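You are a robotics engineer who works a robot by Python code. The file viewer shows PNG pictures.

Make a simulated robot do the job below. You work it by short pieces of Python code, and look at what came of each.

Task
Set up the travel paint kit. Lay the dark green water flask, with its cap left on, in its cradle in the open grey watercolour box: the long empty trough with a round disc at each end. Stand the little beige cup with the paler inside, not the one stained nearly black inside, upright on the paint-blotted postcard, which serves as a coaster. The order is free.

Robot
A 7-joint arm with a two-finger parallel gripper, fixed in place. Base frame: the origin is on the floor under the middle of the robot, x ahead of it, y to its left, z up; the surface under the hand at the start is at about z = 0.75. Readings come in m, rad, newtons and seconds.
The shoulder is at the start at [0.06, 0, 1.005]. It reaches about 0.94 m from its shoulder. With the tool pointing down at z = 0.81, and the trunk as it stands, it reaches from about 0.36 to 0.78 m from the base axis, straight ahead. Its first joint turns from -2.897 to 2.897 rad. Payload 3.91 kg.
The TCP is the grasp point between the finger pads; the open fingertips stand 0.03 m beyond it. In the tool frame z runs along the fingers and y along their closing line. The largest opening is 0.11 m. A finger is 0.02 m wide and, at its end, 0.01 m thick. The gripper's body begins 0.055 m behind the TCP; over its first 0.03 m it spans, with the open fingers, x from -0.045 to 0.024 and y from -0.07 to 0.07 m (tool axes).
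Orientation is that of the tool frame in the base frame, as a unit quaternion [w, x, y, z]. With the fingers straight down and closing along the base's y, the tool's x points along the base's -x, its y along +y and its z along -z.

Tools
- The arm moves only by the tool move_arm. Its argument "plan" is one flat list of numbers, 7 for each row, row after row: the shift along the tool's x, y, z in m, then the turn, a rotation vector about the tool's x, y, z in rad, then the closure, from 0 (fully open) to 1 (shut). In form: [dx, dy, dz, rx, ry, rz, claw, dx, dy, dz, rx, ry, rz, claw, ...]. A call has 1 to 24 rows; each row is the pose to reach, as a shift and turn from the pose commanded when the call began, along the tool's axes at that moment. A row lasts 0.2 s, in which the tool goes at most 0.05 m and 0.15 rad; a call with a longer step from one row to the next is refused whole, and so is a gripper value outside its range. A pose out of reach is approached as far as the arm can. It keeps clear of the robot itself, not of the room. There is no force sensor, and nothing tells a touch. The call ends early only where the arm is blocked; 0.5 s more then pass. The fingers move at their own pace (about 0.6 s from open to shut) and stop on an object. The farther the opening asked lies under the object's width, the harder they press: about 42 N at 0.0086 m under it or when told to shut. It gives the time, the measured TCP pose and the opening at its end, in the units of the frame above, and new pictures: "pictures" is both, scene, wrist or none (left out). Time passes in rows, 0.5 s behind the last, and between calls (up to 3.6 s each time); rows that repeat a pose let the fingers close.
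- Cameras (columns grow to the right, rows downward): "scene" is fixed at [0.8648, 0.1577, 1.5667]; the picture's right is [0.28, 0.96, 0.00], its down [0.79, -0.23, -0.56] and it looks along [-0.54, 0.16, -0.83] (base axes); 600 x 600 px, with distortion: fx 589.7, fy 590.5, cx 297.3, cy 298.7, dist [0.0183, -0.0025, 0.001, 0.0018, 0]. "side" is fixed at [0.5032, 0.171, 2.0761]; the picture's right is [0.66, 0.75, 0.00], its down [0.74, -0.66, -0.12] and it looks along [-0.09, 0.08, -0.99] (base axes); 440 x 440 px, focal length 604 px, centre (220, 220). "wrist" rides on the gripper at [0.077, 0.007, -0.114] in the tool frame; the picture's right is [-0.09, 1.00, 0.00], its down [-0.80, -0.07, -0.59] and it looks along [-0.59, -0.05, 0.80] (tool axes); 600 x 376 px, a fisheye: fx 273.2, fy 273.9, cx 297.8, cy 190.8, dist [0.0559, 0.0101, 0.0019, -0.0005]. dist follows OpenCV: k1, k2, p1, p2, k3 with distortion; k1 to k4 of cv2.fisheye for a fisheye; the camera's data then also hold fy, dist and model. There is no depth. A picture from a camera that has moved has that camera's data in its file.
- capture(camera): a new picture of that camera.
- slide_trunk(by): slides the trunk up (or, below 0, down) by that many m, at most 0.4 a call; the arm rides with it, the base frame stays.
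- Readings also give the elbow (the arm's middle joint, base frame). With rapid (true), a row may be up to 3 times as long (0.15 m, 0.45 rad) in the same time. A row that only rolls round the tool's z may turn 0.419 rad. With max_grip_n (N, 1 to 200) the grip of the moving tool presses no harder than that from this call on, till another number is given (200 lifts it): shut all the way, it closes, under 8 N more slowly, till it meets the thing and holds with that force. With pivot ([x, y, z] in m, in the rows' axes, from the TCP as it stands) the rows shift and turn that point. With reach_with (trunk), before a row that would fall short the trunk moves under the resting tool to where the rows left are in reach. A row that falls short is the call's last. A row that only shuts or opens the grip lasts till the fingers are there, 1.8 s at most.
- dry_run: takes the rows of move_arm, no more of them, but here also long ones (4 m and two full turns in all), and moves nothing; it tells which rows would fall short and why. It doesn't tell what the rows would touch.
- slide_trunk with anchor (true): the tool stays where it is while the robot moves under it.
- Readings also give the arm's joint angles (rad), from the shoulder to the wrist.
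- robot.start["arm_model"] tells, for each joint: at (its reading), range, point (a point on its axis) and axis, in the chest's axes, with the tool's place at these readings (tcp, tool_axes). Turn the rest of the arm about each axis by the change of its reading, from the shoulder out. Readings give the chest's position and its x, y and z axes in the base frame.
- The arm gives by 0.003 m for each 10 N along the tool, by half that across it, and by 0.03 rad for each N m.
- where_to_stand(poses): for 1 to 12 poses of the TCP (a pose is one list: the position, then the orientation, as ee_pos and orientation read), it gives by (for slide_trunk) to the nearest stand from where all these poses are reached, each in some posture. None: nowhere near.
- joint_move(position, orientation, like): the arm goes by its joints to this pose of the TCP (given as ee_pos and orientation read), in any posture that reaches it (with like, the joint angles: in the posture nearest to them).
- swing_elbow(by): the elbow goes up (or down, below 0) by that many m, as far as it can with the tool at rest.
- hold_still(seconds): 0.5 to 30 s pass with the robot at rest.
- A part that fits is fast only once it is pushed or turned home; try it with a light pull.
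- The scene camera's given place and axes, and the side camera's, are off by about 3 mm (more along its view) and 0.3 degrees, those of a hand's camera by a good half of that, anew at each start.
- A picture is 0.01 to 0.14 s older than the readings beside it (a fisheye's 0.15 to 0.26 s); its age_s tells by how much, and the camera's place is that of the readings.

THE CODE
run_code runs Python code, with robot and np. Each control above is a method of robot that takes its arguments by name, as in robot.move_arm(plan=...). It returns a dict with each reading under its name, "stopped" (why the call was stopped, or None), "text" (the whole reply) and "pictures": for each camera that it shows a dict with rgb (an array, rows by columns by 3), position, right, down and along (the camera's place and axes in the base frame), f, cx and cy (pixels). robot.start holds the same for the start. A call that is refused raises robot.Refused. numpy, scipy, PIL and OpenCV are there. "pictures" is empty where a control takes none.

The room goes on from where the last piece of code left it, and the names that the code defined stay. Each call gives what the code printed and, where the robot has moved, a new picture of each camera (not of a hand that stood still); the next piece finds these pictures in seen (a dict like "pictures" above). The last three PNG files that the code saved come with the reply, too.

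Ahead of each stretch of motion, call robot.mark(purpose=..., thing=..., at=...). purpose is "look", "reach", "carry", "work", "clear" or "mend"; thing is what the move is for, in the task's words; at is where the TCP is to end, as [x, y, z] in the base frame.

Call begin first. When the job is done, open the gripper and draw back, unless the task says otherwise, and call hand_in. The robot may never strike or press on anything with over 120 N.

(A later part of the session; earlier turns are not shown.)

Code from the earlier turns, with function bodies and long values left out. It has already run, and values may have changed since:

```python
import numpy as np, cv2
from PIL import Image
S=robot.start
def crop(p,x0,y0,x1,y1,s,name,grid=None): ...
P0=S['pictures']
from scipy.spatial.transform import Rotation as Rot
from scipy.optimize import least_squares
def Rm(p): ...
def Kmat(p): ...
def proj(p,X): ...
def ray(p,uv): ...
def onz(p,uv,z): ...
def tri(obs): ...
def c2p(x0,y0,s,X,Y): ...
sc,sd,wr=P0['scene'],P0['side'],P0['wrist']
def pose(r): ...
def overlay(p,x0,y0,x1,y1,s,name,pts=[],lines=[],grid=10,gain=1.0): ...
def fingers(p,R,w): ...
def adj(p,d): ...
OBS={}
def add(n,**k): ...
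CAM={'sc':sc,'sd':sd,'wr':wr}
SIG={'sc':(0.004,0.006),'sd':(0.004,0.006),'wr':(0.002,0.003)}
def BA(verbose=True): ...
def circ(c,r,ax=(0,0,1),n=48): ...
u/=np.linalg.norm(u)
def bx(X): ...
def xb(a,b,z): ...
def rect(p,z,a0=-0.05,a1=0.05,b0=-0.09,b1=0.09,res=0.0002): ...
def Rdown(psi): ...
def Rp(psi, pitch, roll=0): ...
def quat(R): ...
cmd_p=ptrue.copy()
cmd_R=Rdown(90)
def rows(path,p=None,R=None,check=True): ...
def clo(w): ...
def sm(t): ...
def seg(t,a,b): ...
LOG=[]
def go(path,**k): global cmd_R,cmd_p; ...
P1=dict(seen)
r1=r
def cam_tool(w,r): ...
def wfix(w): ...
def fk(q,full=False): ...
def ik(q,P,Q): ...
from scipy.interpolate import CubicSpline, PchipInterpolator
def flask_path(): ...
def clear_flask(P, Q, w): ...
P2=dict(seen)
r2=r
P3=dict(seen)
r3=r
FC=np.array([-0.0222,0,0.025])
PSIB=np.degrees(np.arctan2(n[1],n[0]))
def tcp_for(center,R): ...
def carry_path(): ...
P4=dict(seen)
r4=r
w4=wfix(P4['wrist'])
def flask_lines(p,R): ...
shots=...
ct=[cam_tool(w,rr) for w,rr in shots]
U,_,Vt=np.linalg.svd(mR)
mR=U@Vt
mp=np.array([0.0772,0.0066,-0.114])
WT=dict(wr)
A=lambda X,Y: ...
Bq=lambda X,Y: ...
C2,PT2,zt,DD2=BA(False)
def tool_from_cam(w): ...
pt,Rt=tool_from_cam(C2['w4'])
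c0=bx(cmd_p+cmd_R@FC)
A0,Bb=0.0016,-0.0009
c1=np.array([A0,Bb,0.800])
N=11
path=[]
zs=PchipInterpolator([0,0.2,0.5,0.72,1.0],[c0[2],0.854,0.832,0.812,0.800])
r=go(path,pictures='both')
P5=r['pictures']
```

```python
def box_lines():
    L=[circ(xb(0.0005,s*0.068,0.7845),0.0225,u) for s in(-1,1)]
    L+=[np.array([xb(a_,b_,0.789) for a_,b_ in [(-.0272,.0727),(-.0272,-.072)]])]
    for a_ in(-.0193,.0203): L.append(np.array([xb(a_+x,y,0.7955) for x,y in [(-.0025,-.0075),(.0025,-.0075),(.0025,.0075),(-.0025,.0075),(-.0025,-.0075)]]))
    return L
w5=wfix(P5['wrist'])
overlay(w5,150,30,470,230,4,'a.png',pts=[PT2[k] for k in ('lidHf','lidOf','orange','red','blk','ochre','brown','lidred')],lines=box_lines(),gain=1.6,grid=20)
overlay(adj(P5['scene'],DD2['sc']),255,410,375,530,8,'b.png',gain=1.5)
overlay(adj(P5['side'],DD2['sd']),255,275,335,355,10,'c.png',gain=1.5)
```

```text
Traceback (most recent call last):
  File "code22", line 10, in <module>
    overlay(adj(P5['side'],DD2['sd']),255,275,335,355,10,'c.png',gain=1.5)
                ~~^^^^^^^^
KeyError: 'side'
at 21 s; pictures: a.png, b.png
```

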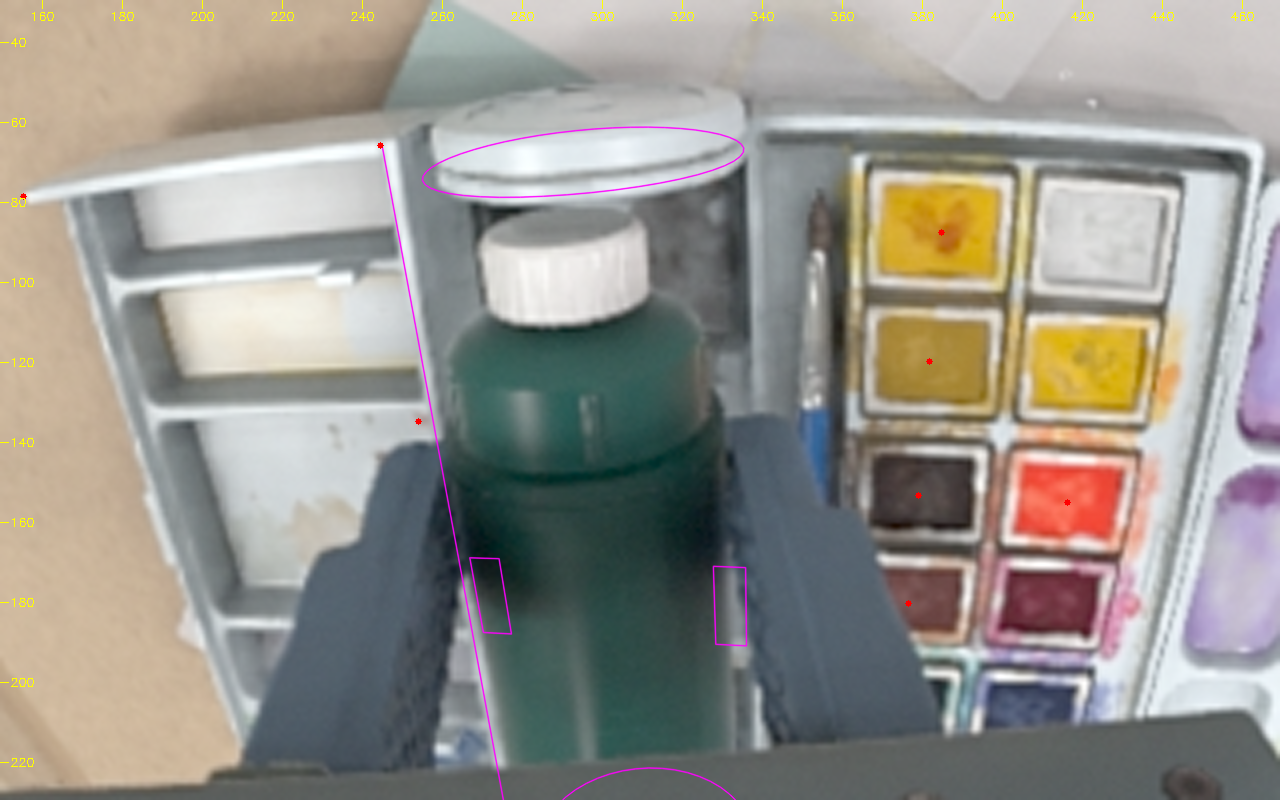

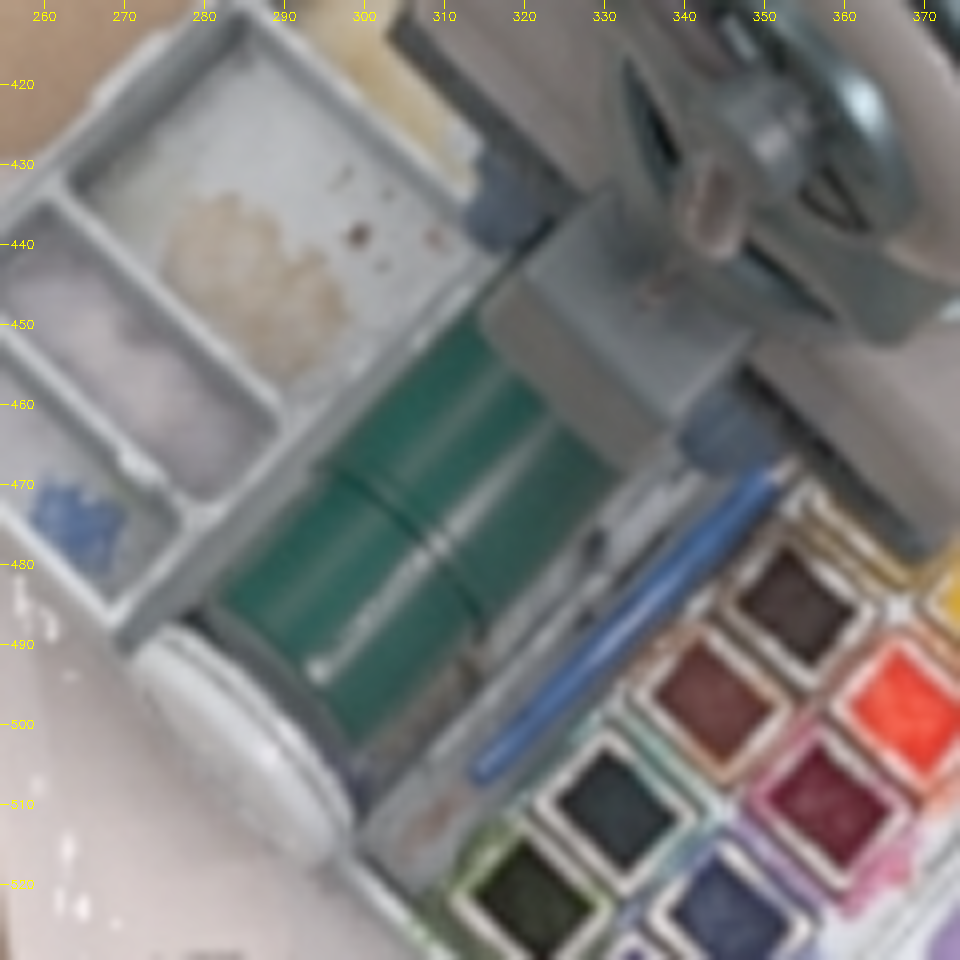

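```python
def pnp(w,obs):
    X=np.array([PT2[k] for k in obs]); uv=np.array(list(obs.values()))
    o=least_squares(lambda d:np.r_[((proj(adj(w,d),X)-uv)/0.5).ravel(),d[:3]/0.002,d[3:]/0.004],np.zeros(6),x_scale=0.001)
    w2=adj(w,o.x); print('res',np.round(proj(w2,X)-uv,1).tolist()); return w2
E=lambda X,Y:c2p(150,30,4,X,Y)
w5b=pnp(w5,{'lidHf':E(389,148),'lidOf':E(24,198),'orange':E(946,234),'ochre':E(931,361),'blk':E(923,494),'red':E(1068,500)})
pt,Rt=tool_from_cam(w5b)
print('flask centre',bx(pt+Rt@FC),'ends',bx(pt+Rt@[-.085,0,.025]),bx(pt+Rt@[.0404,0,.025]))
print([np.round(bx(pt+Rt@[0,y,0.03])[[0,2]],4).tolist() for y in (-.0295,-.026,-.0195,.0195,.023,.0295)])
d=cv2.absdiff(P4['wrist']['rgb'],P5['wrist']['rgb'])
im=np.hstack([P4['wrist']['rgb'][70:230,230:370],P5['wrist']['rgb'][70:230,230:370]])
Image.fromarray(cv2.resize((255*(im/255.)**0.55).astype(np.uint8),None,fx=4,fy=4,interpolation=cv2.INTER_CUBIC)).save('a.png')
overlay(adj(seen['side'],DD2['sd']),255,275,335,355,10,'c.png',gain=1.5,lines=flask_lines(pt,Rt)+box_lines())
overlay(adj(P5['scene'],DD2['sc']),255,410,375,530,8,'b.png',gain=1.5,lines=flask_lines(pt,Rt)+box_lines())
```

```text
res [[-0.8, -0.3], [0.8, -0.0], [-0.3, -0.2], [0.4, 0.1], [-0.3, 0.1], [0.3, 0.3]]
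flask centre [0.0004 0.0002 0.803 ] ends [ 0.0003 -0.0626  0.8032] [0.0006 0.0628 0.8028]
[[-0.0294, 0.8039], [-0.026, 0.8032], [-0.0196, 0.8019], [0.0186, 0.7941], [0.022, 0.7934], [0.0284, 0.7921]]
at 21 s; pictures: a.png, c.png, b.png
```

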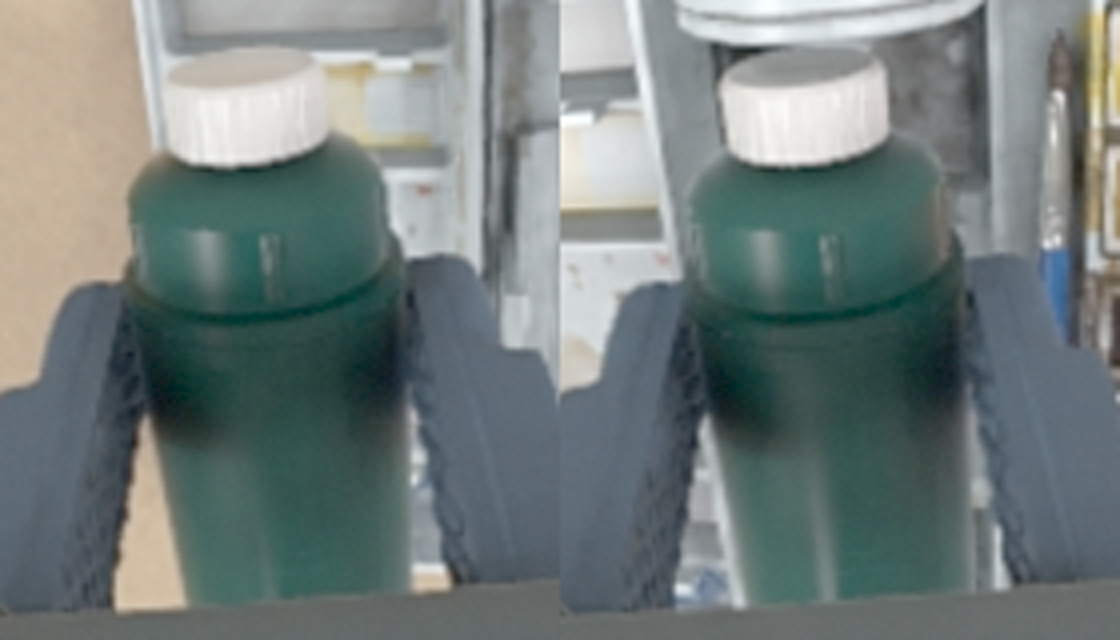

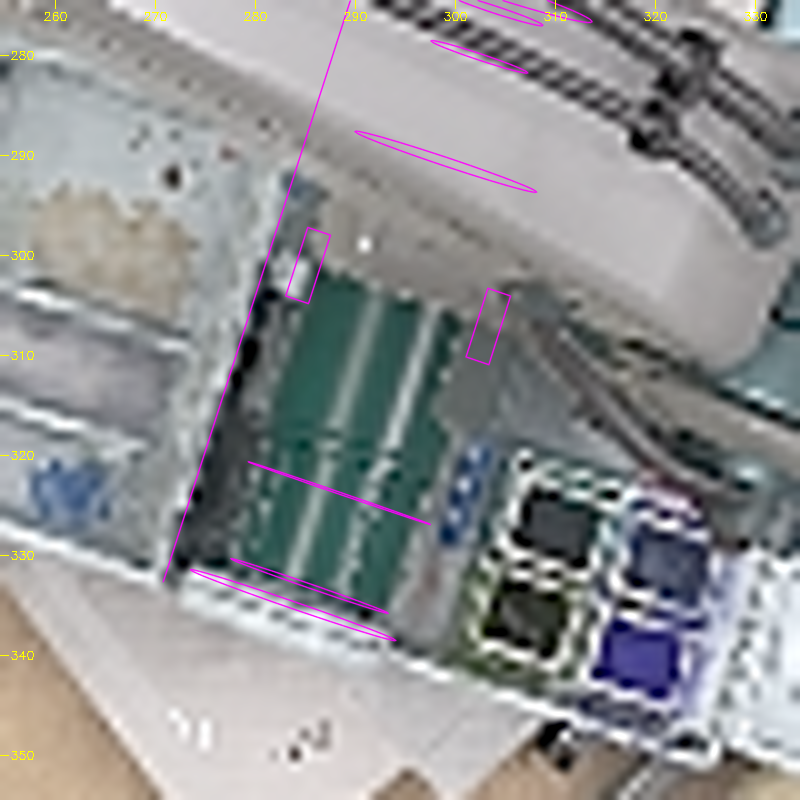

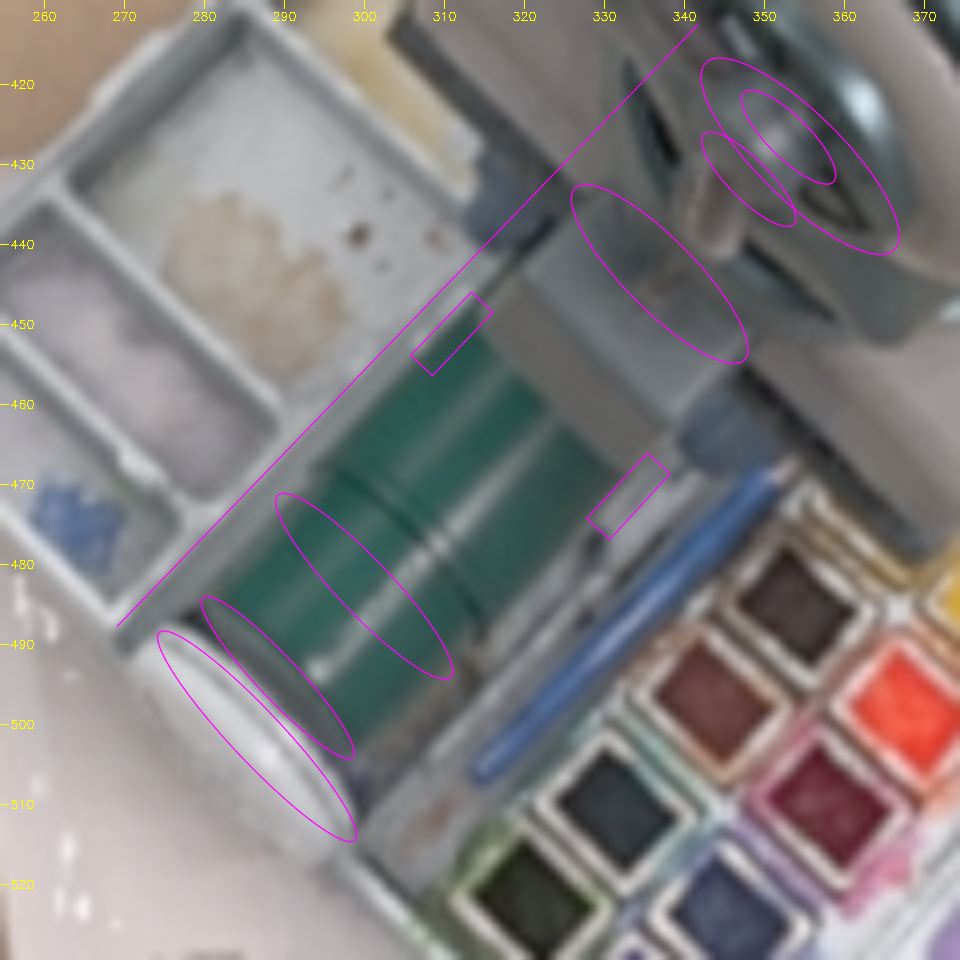

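```python
R=cmd_R.copy()
path=[(tcp_for(xb(A0,Bb,z),R),R,1.0) for z in (0.798,0.7948,0.7915,0.789,0.788)]
robot.mark(purpose='work',thing='dark green water flask',at=path[-1][0].tolist())
r=go(path,pictures='both')
P6=r['pictures']; r6=r
print('fk',fk(np.array(r['joint angles']))[0]-cmd_p)
w6=wfix(P6['wrist'])
overlay(w6,130,30,470,230,4,'a.png',pts=[PT2[k] for k in ('lidHf','lidOf','orange','red','blk','ochre','brown','lidred')],gain=1.6,grid=20)
overlay(adj(P6['scene'],DD2['sc']),255,410,375,530,8,'b.png',gain=1.5,lines=box_lines())
```

```text
rows 5 max step [0.0033 0.    ]
clock: 22.5
ee_pos: [0.6213, 0.2938, 0.8148]
orientation: [-0.055, 0.499, 0.859, -0.095]
width: 0.0391
joint angles: [-0.578, 1.087, -0.201, 0.995, 0.173, 1.292, 1.45]
elbow: [0.3606, 0.1879, 1.1485]
joints allow a turn about the tool's z of: [1.745, -4.887]
trunk travel left (down, up): [-0.45, 0.16]
chest position: [0.0005, 0.0002, 1.0054]
chest axes: [[1.0, 0.0, 0.0006], [0.0, 1.0, 0.0], [-0.0006, 0.0, 1.0]]
err pos [-0.0009 -0.0007  0.0023] rot [-0.0056  0.0091 -0.0024]
fk [-0.0005  0.0006  0.0034]
at 23 s; pictures: scene, wrist, side, a.png, b.png
```

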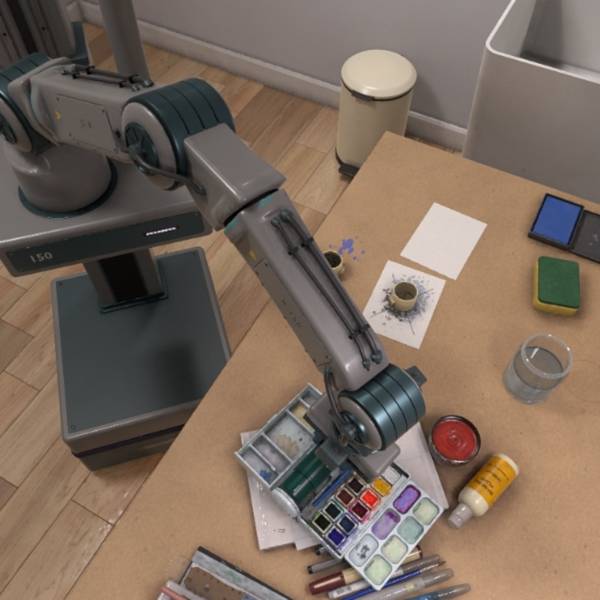

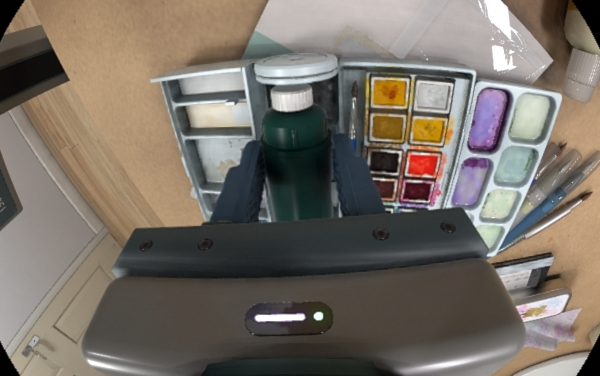

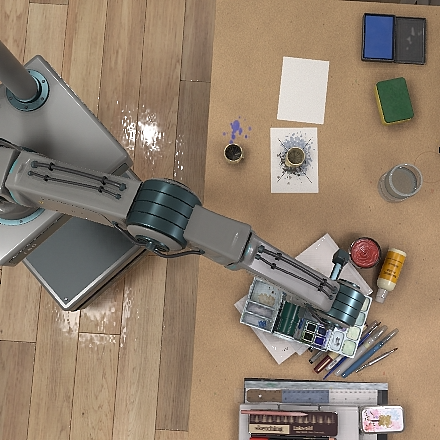

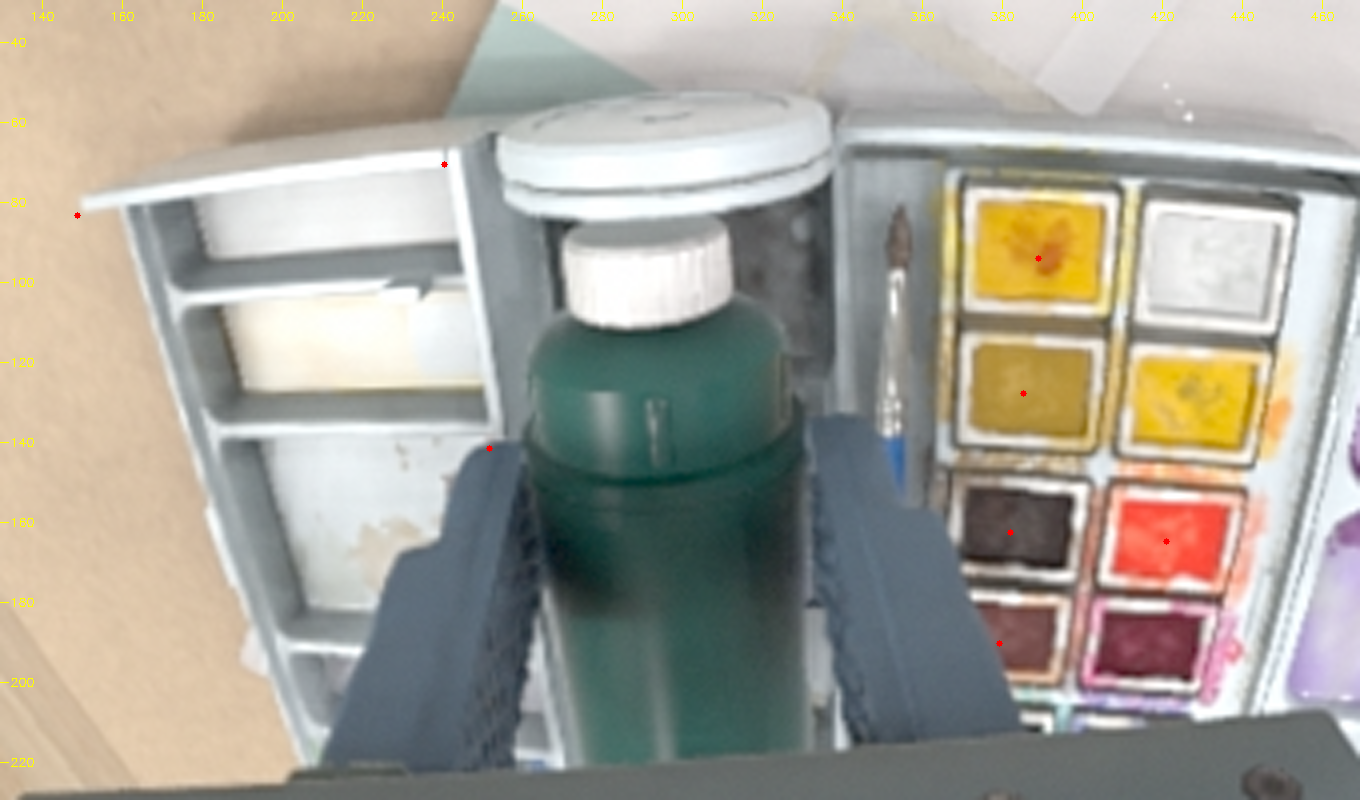

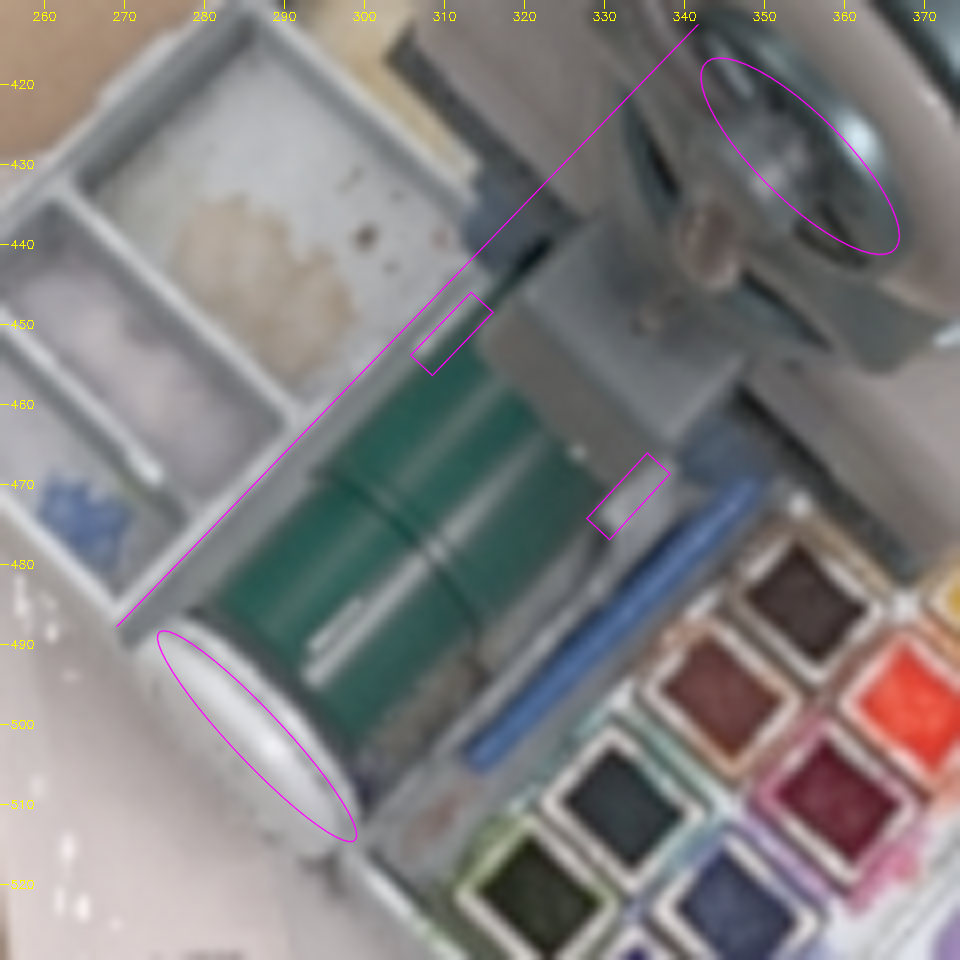

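```python
P6b=dict(seen)
def cmp(imgs,x0,y0,x1,y1,s,name,g=1.3):
    out=[]
    for im in imgs:
        c=cv2.resize((255*(im[y0:y1,x0:x1]/255.)**(1/g)).astype(np.uint8),None,fx=s,fy=s,interpolation=cv2.INTER_CUBIC)
        c=np.ascontiguousarray(c)
        for x in range((x0//20+1)*20,x1,20): cv2.line(c,(int((x-x0+.5)*s),0),(int((x-x0+.5)*s),c.shape[0]),(0,255,255),1)
        for y in range((y0//20+1)*20,y1,20): cv2.line(c,(0,int((y-y0+.5)*s)),(c.shape[1],int((y-y0+.5)*s)),(0,255,255),1)
        out.append(c)
    Image.fromarray(np.hstack(out)).save(name)
cmp([P0['scene']['rgb'],P5['scene']['rgb'],P6['scene']['rgb'],P6b['scene']['rgb']],410,410,530,560,4,'a.png')
cmp([P0['side']['rgb'],P6b['side']['rgb']],340,225,420,325,8,'b.png')
cmp([P5['scene']['rgb'],P6b['scene']['rgb']],225,375,455,600,3,'c.png')
```

```text
at 23 s; pictures: a.png, b.png, c.png
```

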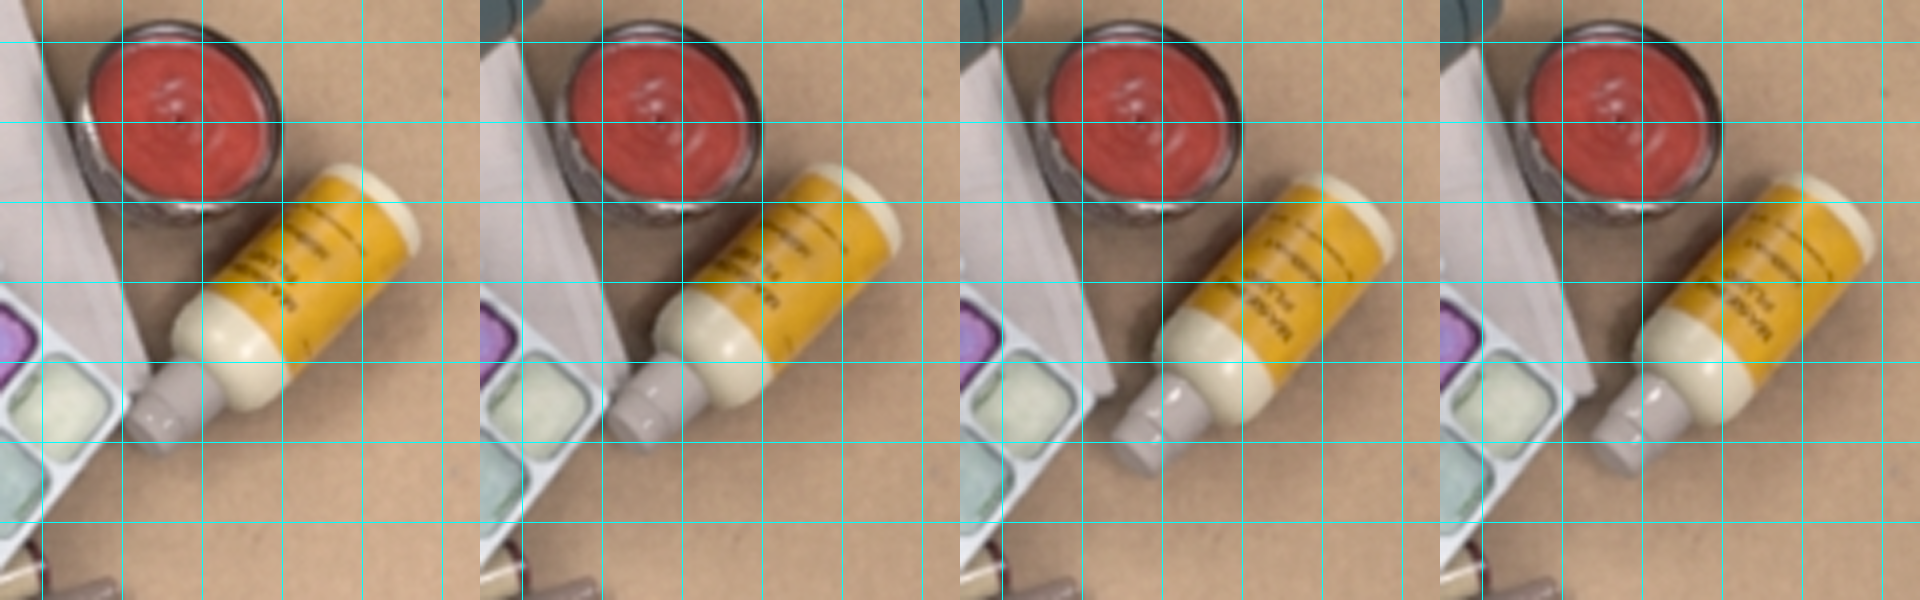

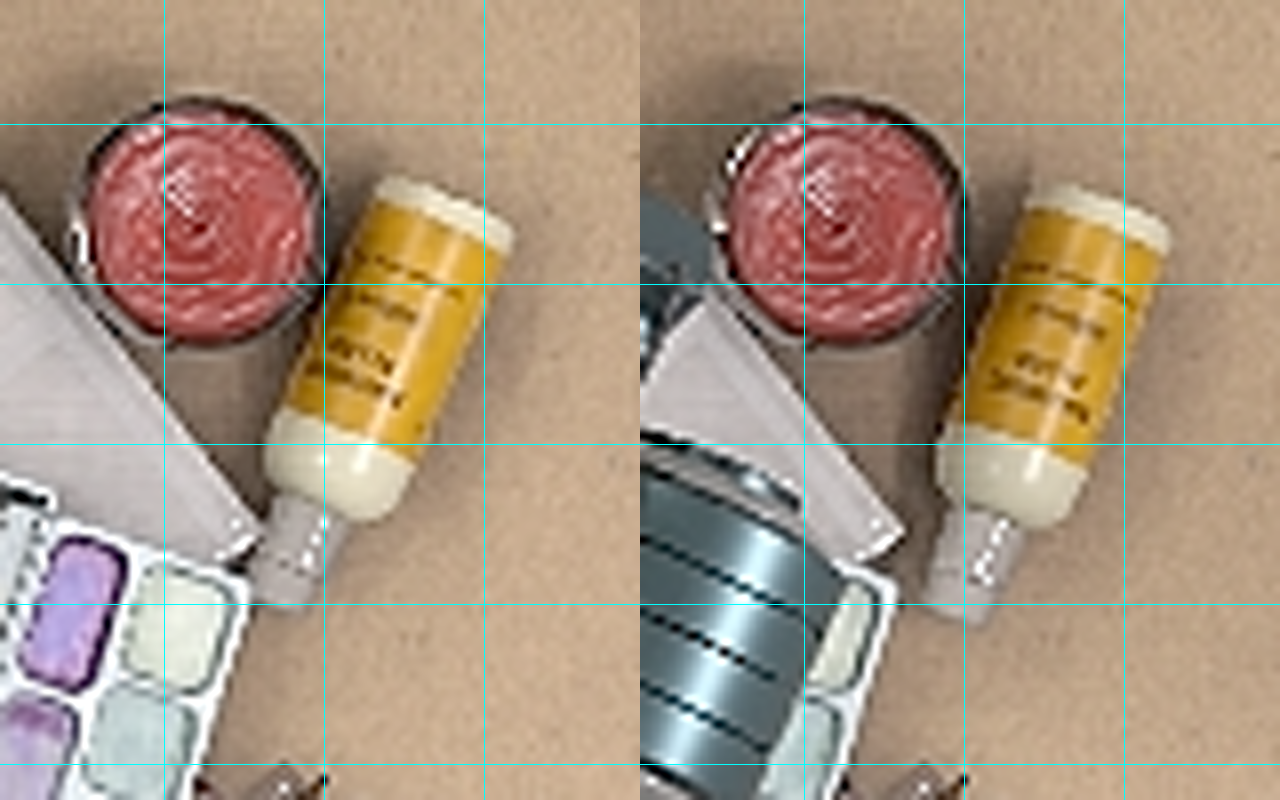

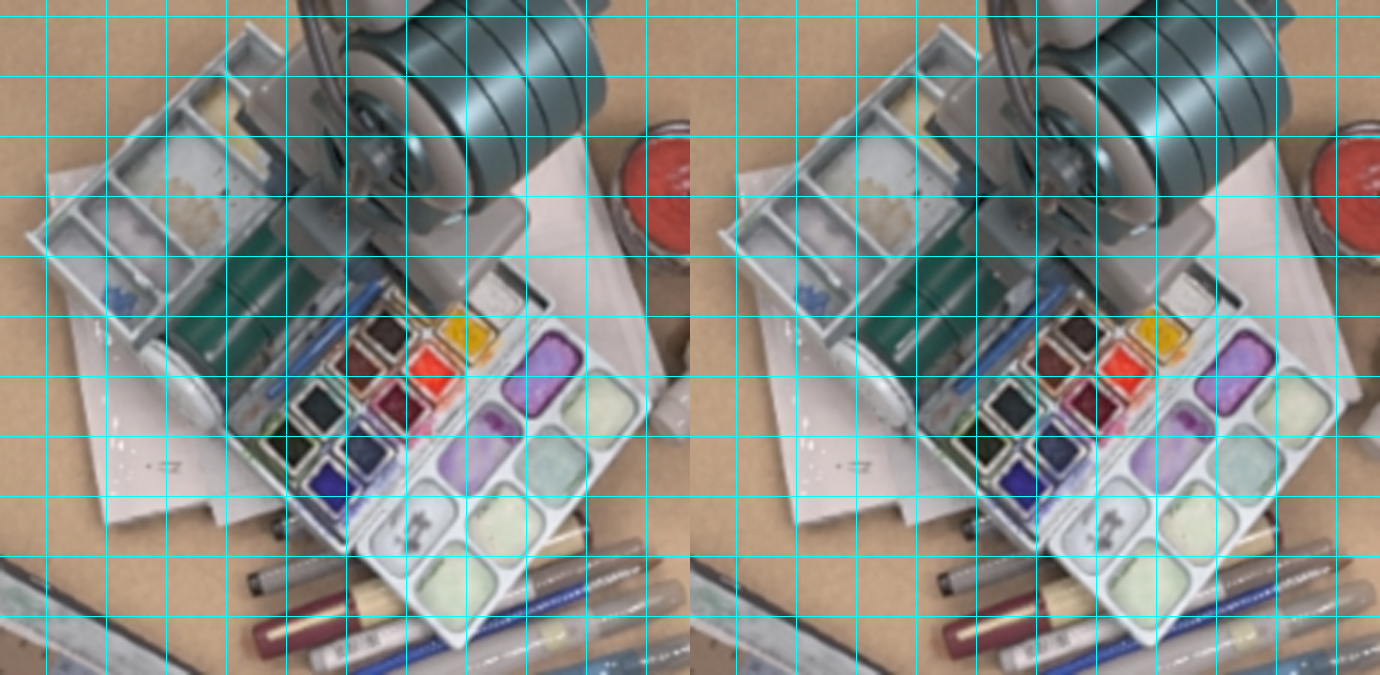

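```python
E=lambda X,Y:c2p(130,30,4,X,Y)
def pnp2(w,obs,sp=0.005,sr=0.03):
    X=np.array([PT2[k] for k in obs]); uv=np.array(list(obs.values()))
    o=least_squares(lambda d:np.r_[((proj(adj(w,d),X)-uv)/0.5).ravel(),d[:3]/sp,d[3:]/sr],np.zeros(6),x_scale=0.001)
    w2=adj(w,o.x); print('res',np.round(proj(w2,X)-uv,1).tolist(),o.x); return w2
for sr in (0.004,0.03):
    w6b=pnp2(w6,{'lidHf':E(455,155),'lidOf':E(86,204),'orange':E(1047,253),'ochre':E(1031,386),'blk':E(1017,527),'red':E(1171,538)},sr=sr)
    pt,Rt=tool_from_cam(w6b)
    print('flask centre',bx(pt+Rt@FC),'ends',bx(pt+Rt@[-.085,0,.025]),bx(pt+Rt@[.0404,0,.025]))
    print([np.round(bx(pt+Rt@[0,y,0.03])[[0,2]],4).tolist() for y in (-.0295,-.026,-.0195,.0195,.023,.0295)])
# shift of box patches between the two scene pictures
def shift(i0,i1,x,y,h=9):
    a=cv2.cvtColor(i0,cv2.COLOR_RGB2GRAY).astype(np.float32); b=cv2.cvtColor(i1,cv2.COLOR_RGB2GRAY).astype(np.float32)
    s=8; T=cv2.resize(a[y-h:y+h,x-h:x+h],None,fx=s,fy=s,interpolation=cv2.INTER_CUBIC); I=cv2.resize(b[y-h-4:y+h+4,x-h-4:x+h+4],None,fx=s,fy=s,interpolation=cv2.INTER_CUBIC)
    m=cv2.matchTemplate(I,T,cv2.TM_CCOEFF_NORMED); _,v,_,l=cv2.minMaxLoc(m); return np.array(l)/s-4,round(v,2)
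for nm,(x,y) in dict(lidOf=(308,390),lidOn=(243,454),liddot=(298,437),lidblue=(264,476),grn=(321,523),red=(368,499),trayf=(430,512),trayn=(378,578),paper=(279,530),paper2=(262,545),pen=(315,569)).items():
    print(nm,shift(P5['scene']['rgb'],P6b['scene']['rgb'],x,y))
for nm,(x,y) in dict(lidOn=(246,319),liddot=(268,294),lidblue=(261,324),grn=(308,336),trayn=(349,350),paper=(281,351)).items():
    print('side',nm,shift(P0['side']['rgb'],P6b['side']['rgb'],x,y,7))
im=np.hstack([P5['wrist']['rgb'][70:230,230:370],P6b['wrist']['rgb'][70:230,230:370]])
Image.fromarray(cv2.resize((255*(im/255.)**0.55).astype(np.uint8),None,fx=5,fy=5,interpolation=cv2.INTER_CUBIC)).save('a.png')
overlay(adj(P6b['side'],DD2['sd']),255,275,335,355,10,'c.png',gain=1.5,lines=box_lines())
```

```text
res [[-0.1, 0.0], [-0.0, 0.2], [-0.1, -0.1], [0.0, 0.5], [0.0, -0.1], [0.2, -0.5]] [-0.0006 -0.0013  0.001  -0.      0.0022  0.0048]
flask centre [-0.0011 -0.0003  0.7933] ends [-0.001  -0.0631  0.7932] [-0.0013  0.0623  0.7934]
[[-0.0311, 0.7948], [-0.0277, 0.7941], [-0.0213, 0.7927], [0.0168, 0.7842], [0.0202, 0.7834], [0.0265, 0.782]]
res [[-0.1, -0.1], [0.0, -0.0], [-0.1, 0.0], [-0.0, 0.5], [-0.0, -0.1], [0.2, -0.3]] [-0.0004 -0.001   0.0009 -0.0016  0.0032  0.0057]
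flask centre [-0.0011 -0.0003  0.7933] ends [-0.0008 -0.0631  0.7933] [-0.0013  0.0623  0.7933]
[[-0.031, 0.7949], [-0.0276, 0.7941], [-0.0213, 0.7927], [0.0168, 0.7842], [0.0202, 0.7834], [0.0266, 0.782]]
lidOf (array([0.875, 0.375]), 0.97)
lidOn (array([ 1. , -0.5]), 0.97)
liddot (array([0.875, 0.125]), 0.98)
lidblue (array([ 0.75 , -0.625]), 0.97)
grn (array([ 0.75, -0.5 ]), 0.98)
red (array([ 1. , -0.5]), 0.95)
trayf (array([ 1.125, -0.25 ]), 0.98)
trayn (array([ 0.75, -0.5 ]), 0.98)
paper (array([0., 0.]), 0.99)
paper2 (array([0., 0.]), 1.0)
pen (array([0., 0.]), 1.0)
side lidOn (array([ 0.   , -0.625]), 0.84)
side liddot (array([ 0.25 , -0.375]), 0.85)
side lidblue (array([ 0.   , -0.625]), 0.83)
side grn (array([ 0.5  , -0.125]), 0.8)
side trayn (array([0.625, 0.   ]), 0.85)
side paper (array([0., 0.]), 0.98)
at 23 s; pictures: a.png, c.png
```

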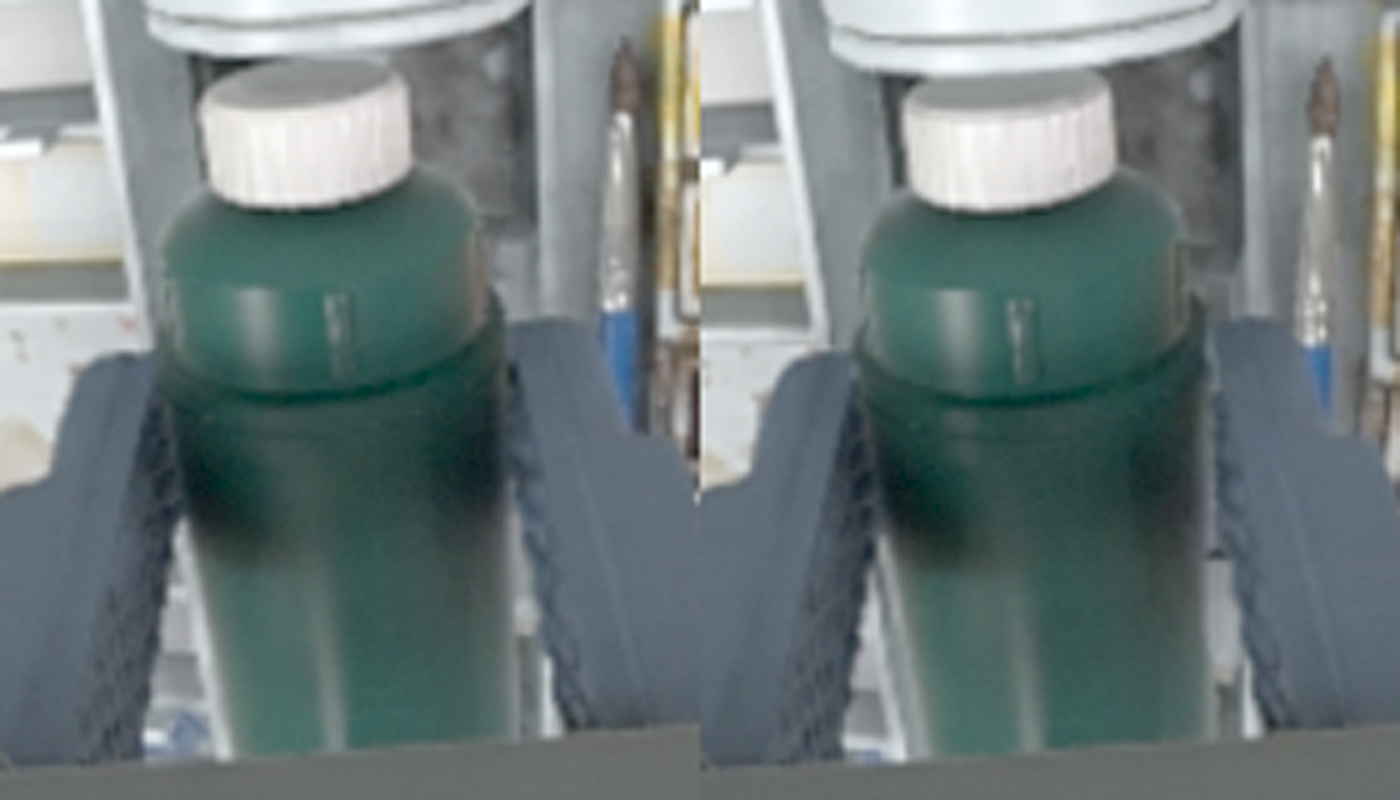

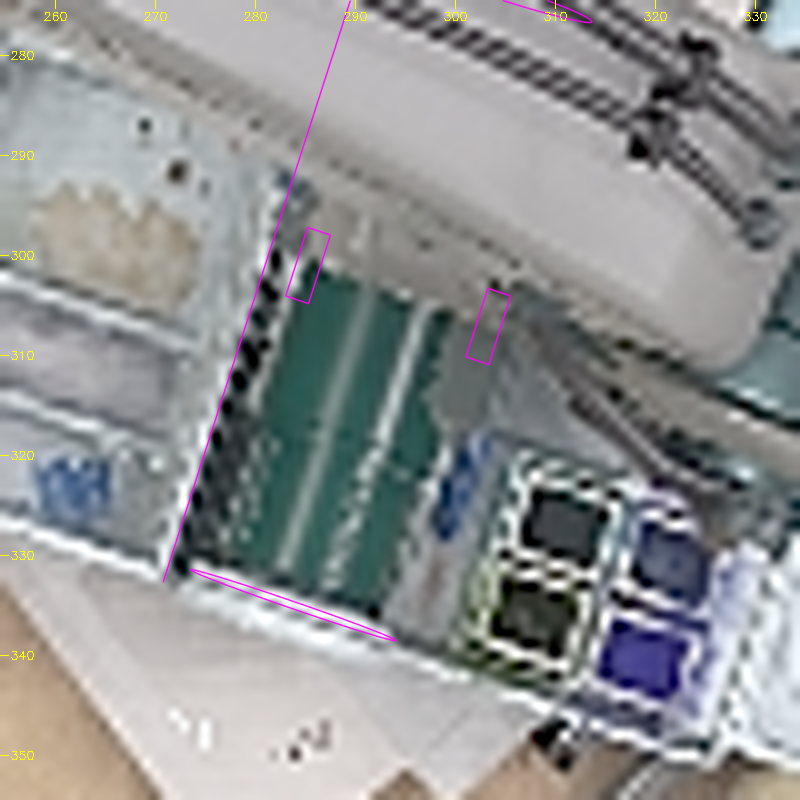

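```python
def g(im,k=0.7): return (255*(im/255.)**k).astype(np.uint8)
ims=[rect(adj(P['scene'],DD2['sc']),0.7955,-.04,.04,-.085,.035,0.00016) for P in (P0,P5,P6b)]
Image.fromarray(g(np.hstack(ims))).save('a.png')
ims=[rect(adj(P['side'],DD2['sd']),0.7955,-.04,.04,-.085,.035,0.00016) for P in (P0,P6b)]
Image.fromarray(g(np.hstack(ims))).save('b.png')
ims=[rect(w,0.7955,-.04,.04,-.035,.085,0.00016) for w in (C2['w4'],w5b,w6b)]
Image.fromarray(g(np.hstack(ims),0.6)).save('c.png')
```

```text
at 23 s; pictures: a.png, b.png, c.png
```

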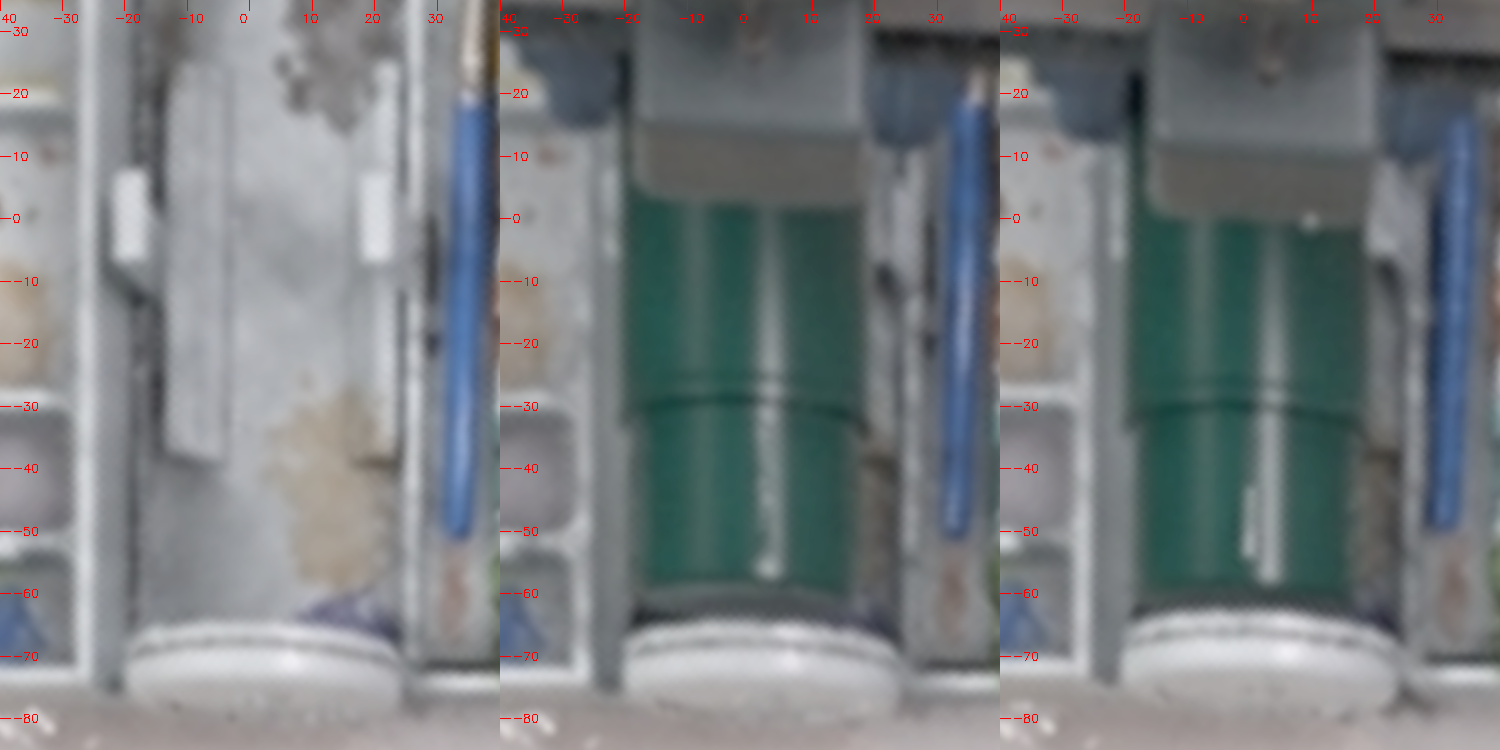

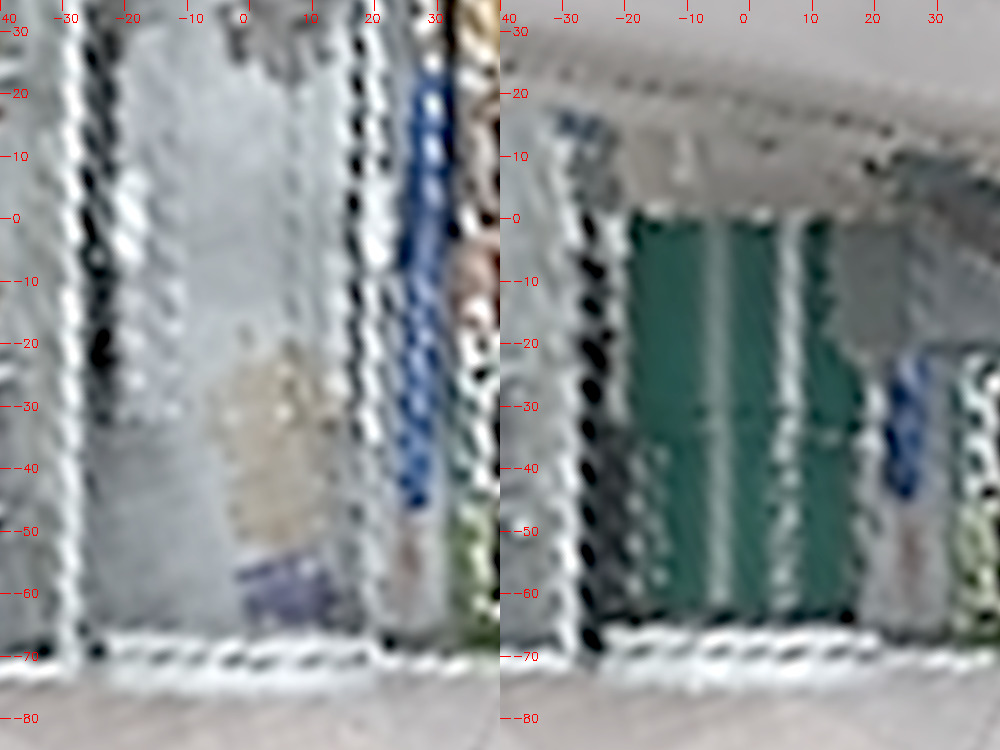

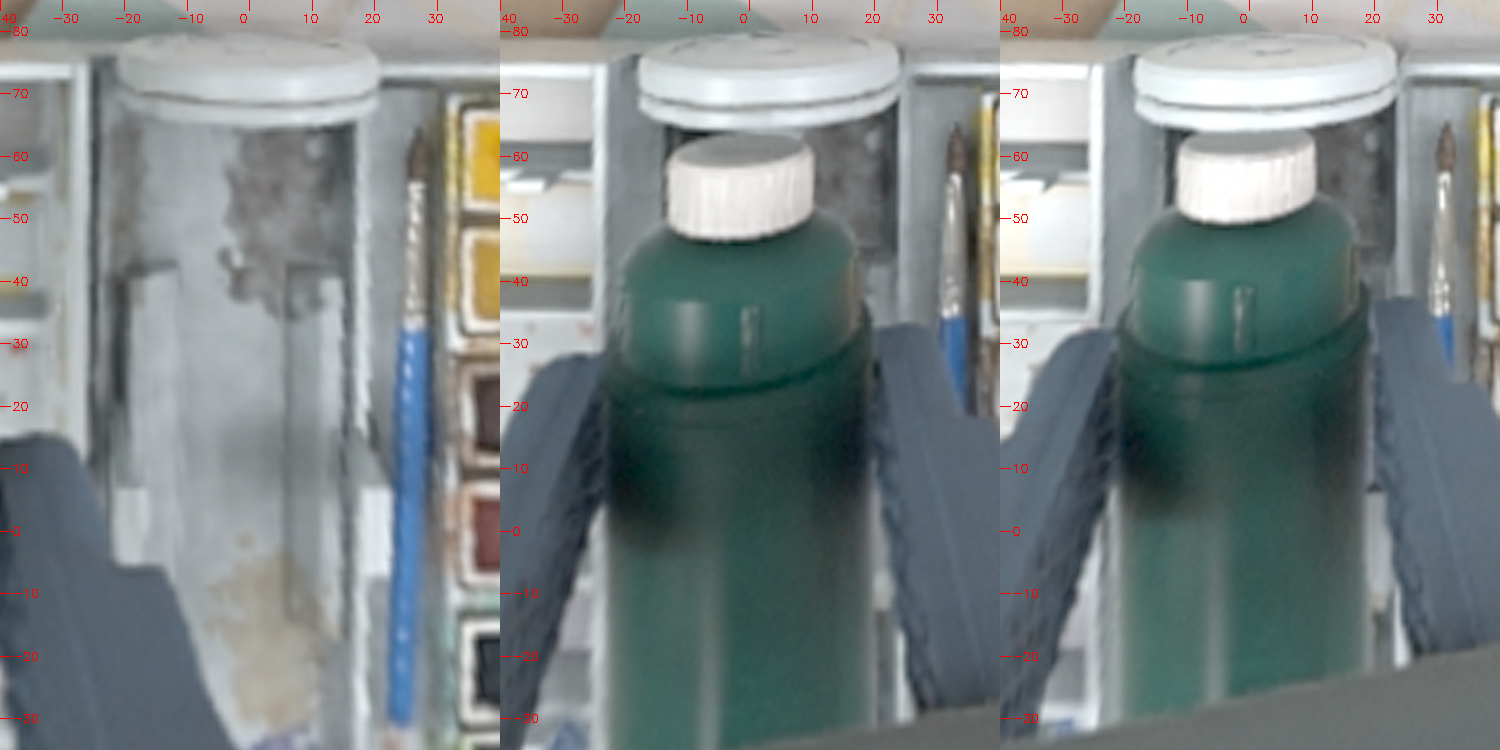

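```python
path=[(tcp_for(xb(A0+0.0004,Bb,z),R),R,1.0) for z in (0.787,0.7857,0.7845)]
robot.mark(purpose='work',thing='dark green water flask',at=path[-1][0].tolist())
r=go(path,pictures='both')
P7=r['pictures']; r7=r
print('fk',fk(np.array(r['joint angles']))[0]-cmd_p)
w7=wfix(P7['wrist'])
overlay(w7,130,30,470,230,4,'a.png',gain=1.6,grid=20)
ims=[rect(adj(P['scene'],DD2['sc']),0.7955,-.04,.04,-.085,.035,0.00016) for P in (P0,P6b,P7)]
Image.fromarray(g(np.hstack(ims))).save('b.png')
for nm,(x,y) in dict(lidOf=(308,390),lidOn=(243,454),grn=(321,523),trayf=(430,512),trayn=(378,578),bottle=(485,485)).items():
    print(nm,shift(P6b['scene']['rgb'],P7['scene']['rgb'],x,y))
```

```text
rows 3 max step [0.0013 0.    ]
clock: 23.2
ee_pos: [0.6215, 0.2939, 0.8146]
orientation: [-0.056, 0.5, 0.859, -0.096]
width: 0.0388
joint angles: [-0.578, 1.093, -0.201, 0.986, 0.173, 1.3, 1.452]
elbow: [0.3638, 0.1872, 1.1458]
joints allow a turn about the tool's z of: [1.745, -4.887]
trunk travel left (down, up): [-0.45, 0.16]
chest position: [-0.0008, 0.0002, 1.0047]
chest axes: [[1.0, 0.0003, 0.001], [-0.0003, 1.0, 0.0001], [-0.001, -0.0001, 1.0]]
err pos [-0.001  -0.0008  0.0056] rot [-0.0064  0.0116 -0.0042]
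fk [-0.0009  0.001   0.006 ]
lidOf (array([ 0.   , -0.125]), 0.99)
lidOn (array([-0.125, -0.25 ]), 0.98)
grn (array([-0.25, -0.5 ]), 0.98)
trayf (array([ 0.  , -0.25]), 0.99)
trayn (array([ 0.   , -0.375]), 0.99)
bottle (array([0., 0.]), 1.0)
at 23 s; pictures: scene, wrist, side, a.png, b.png
```

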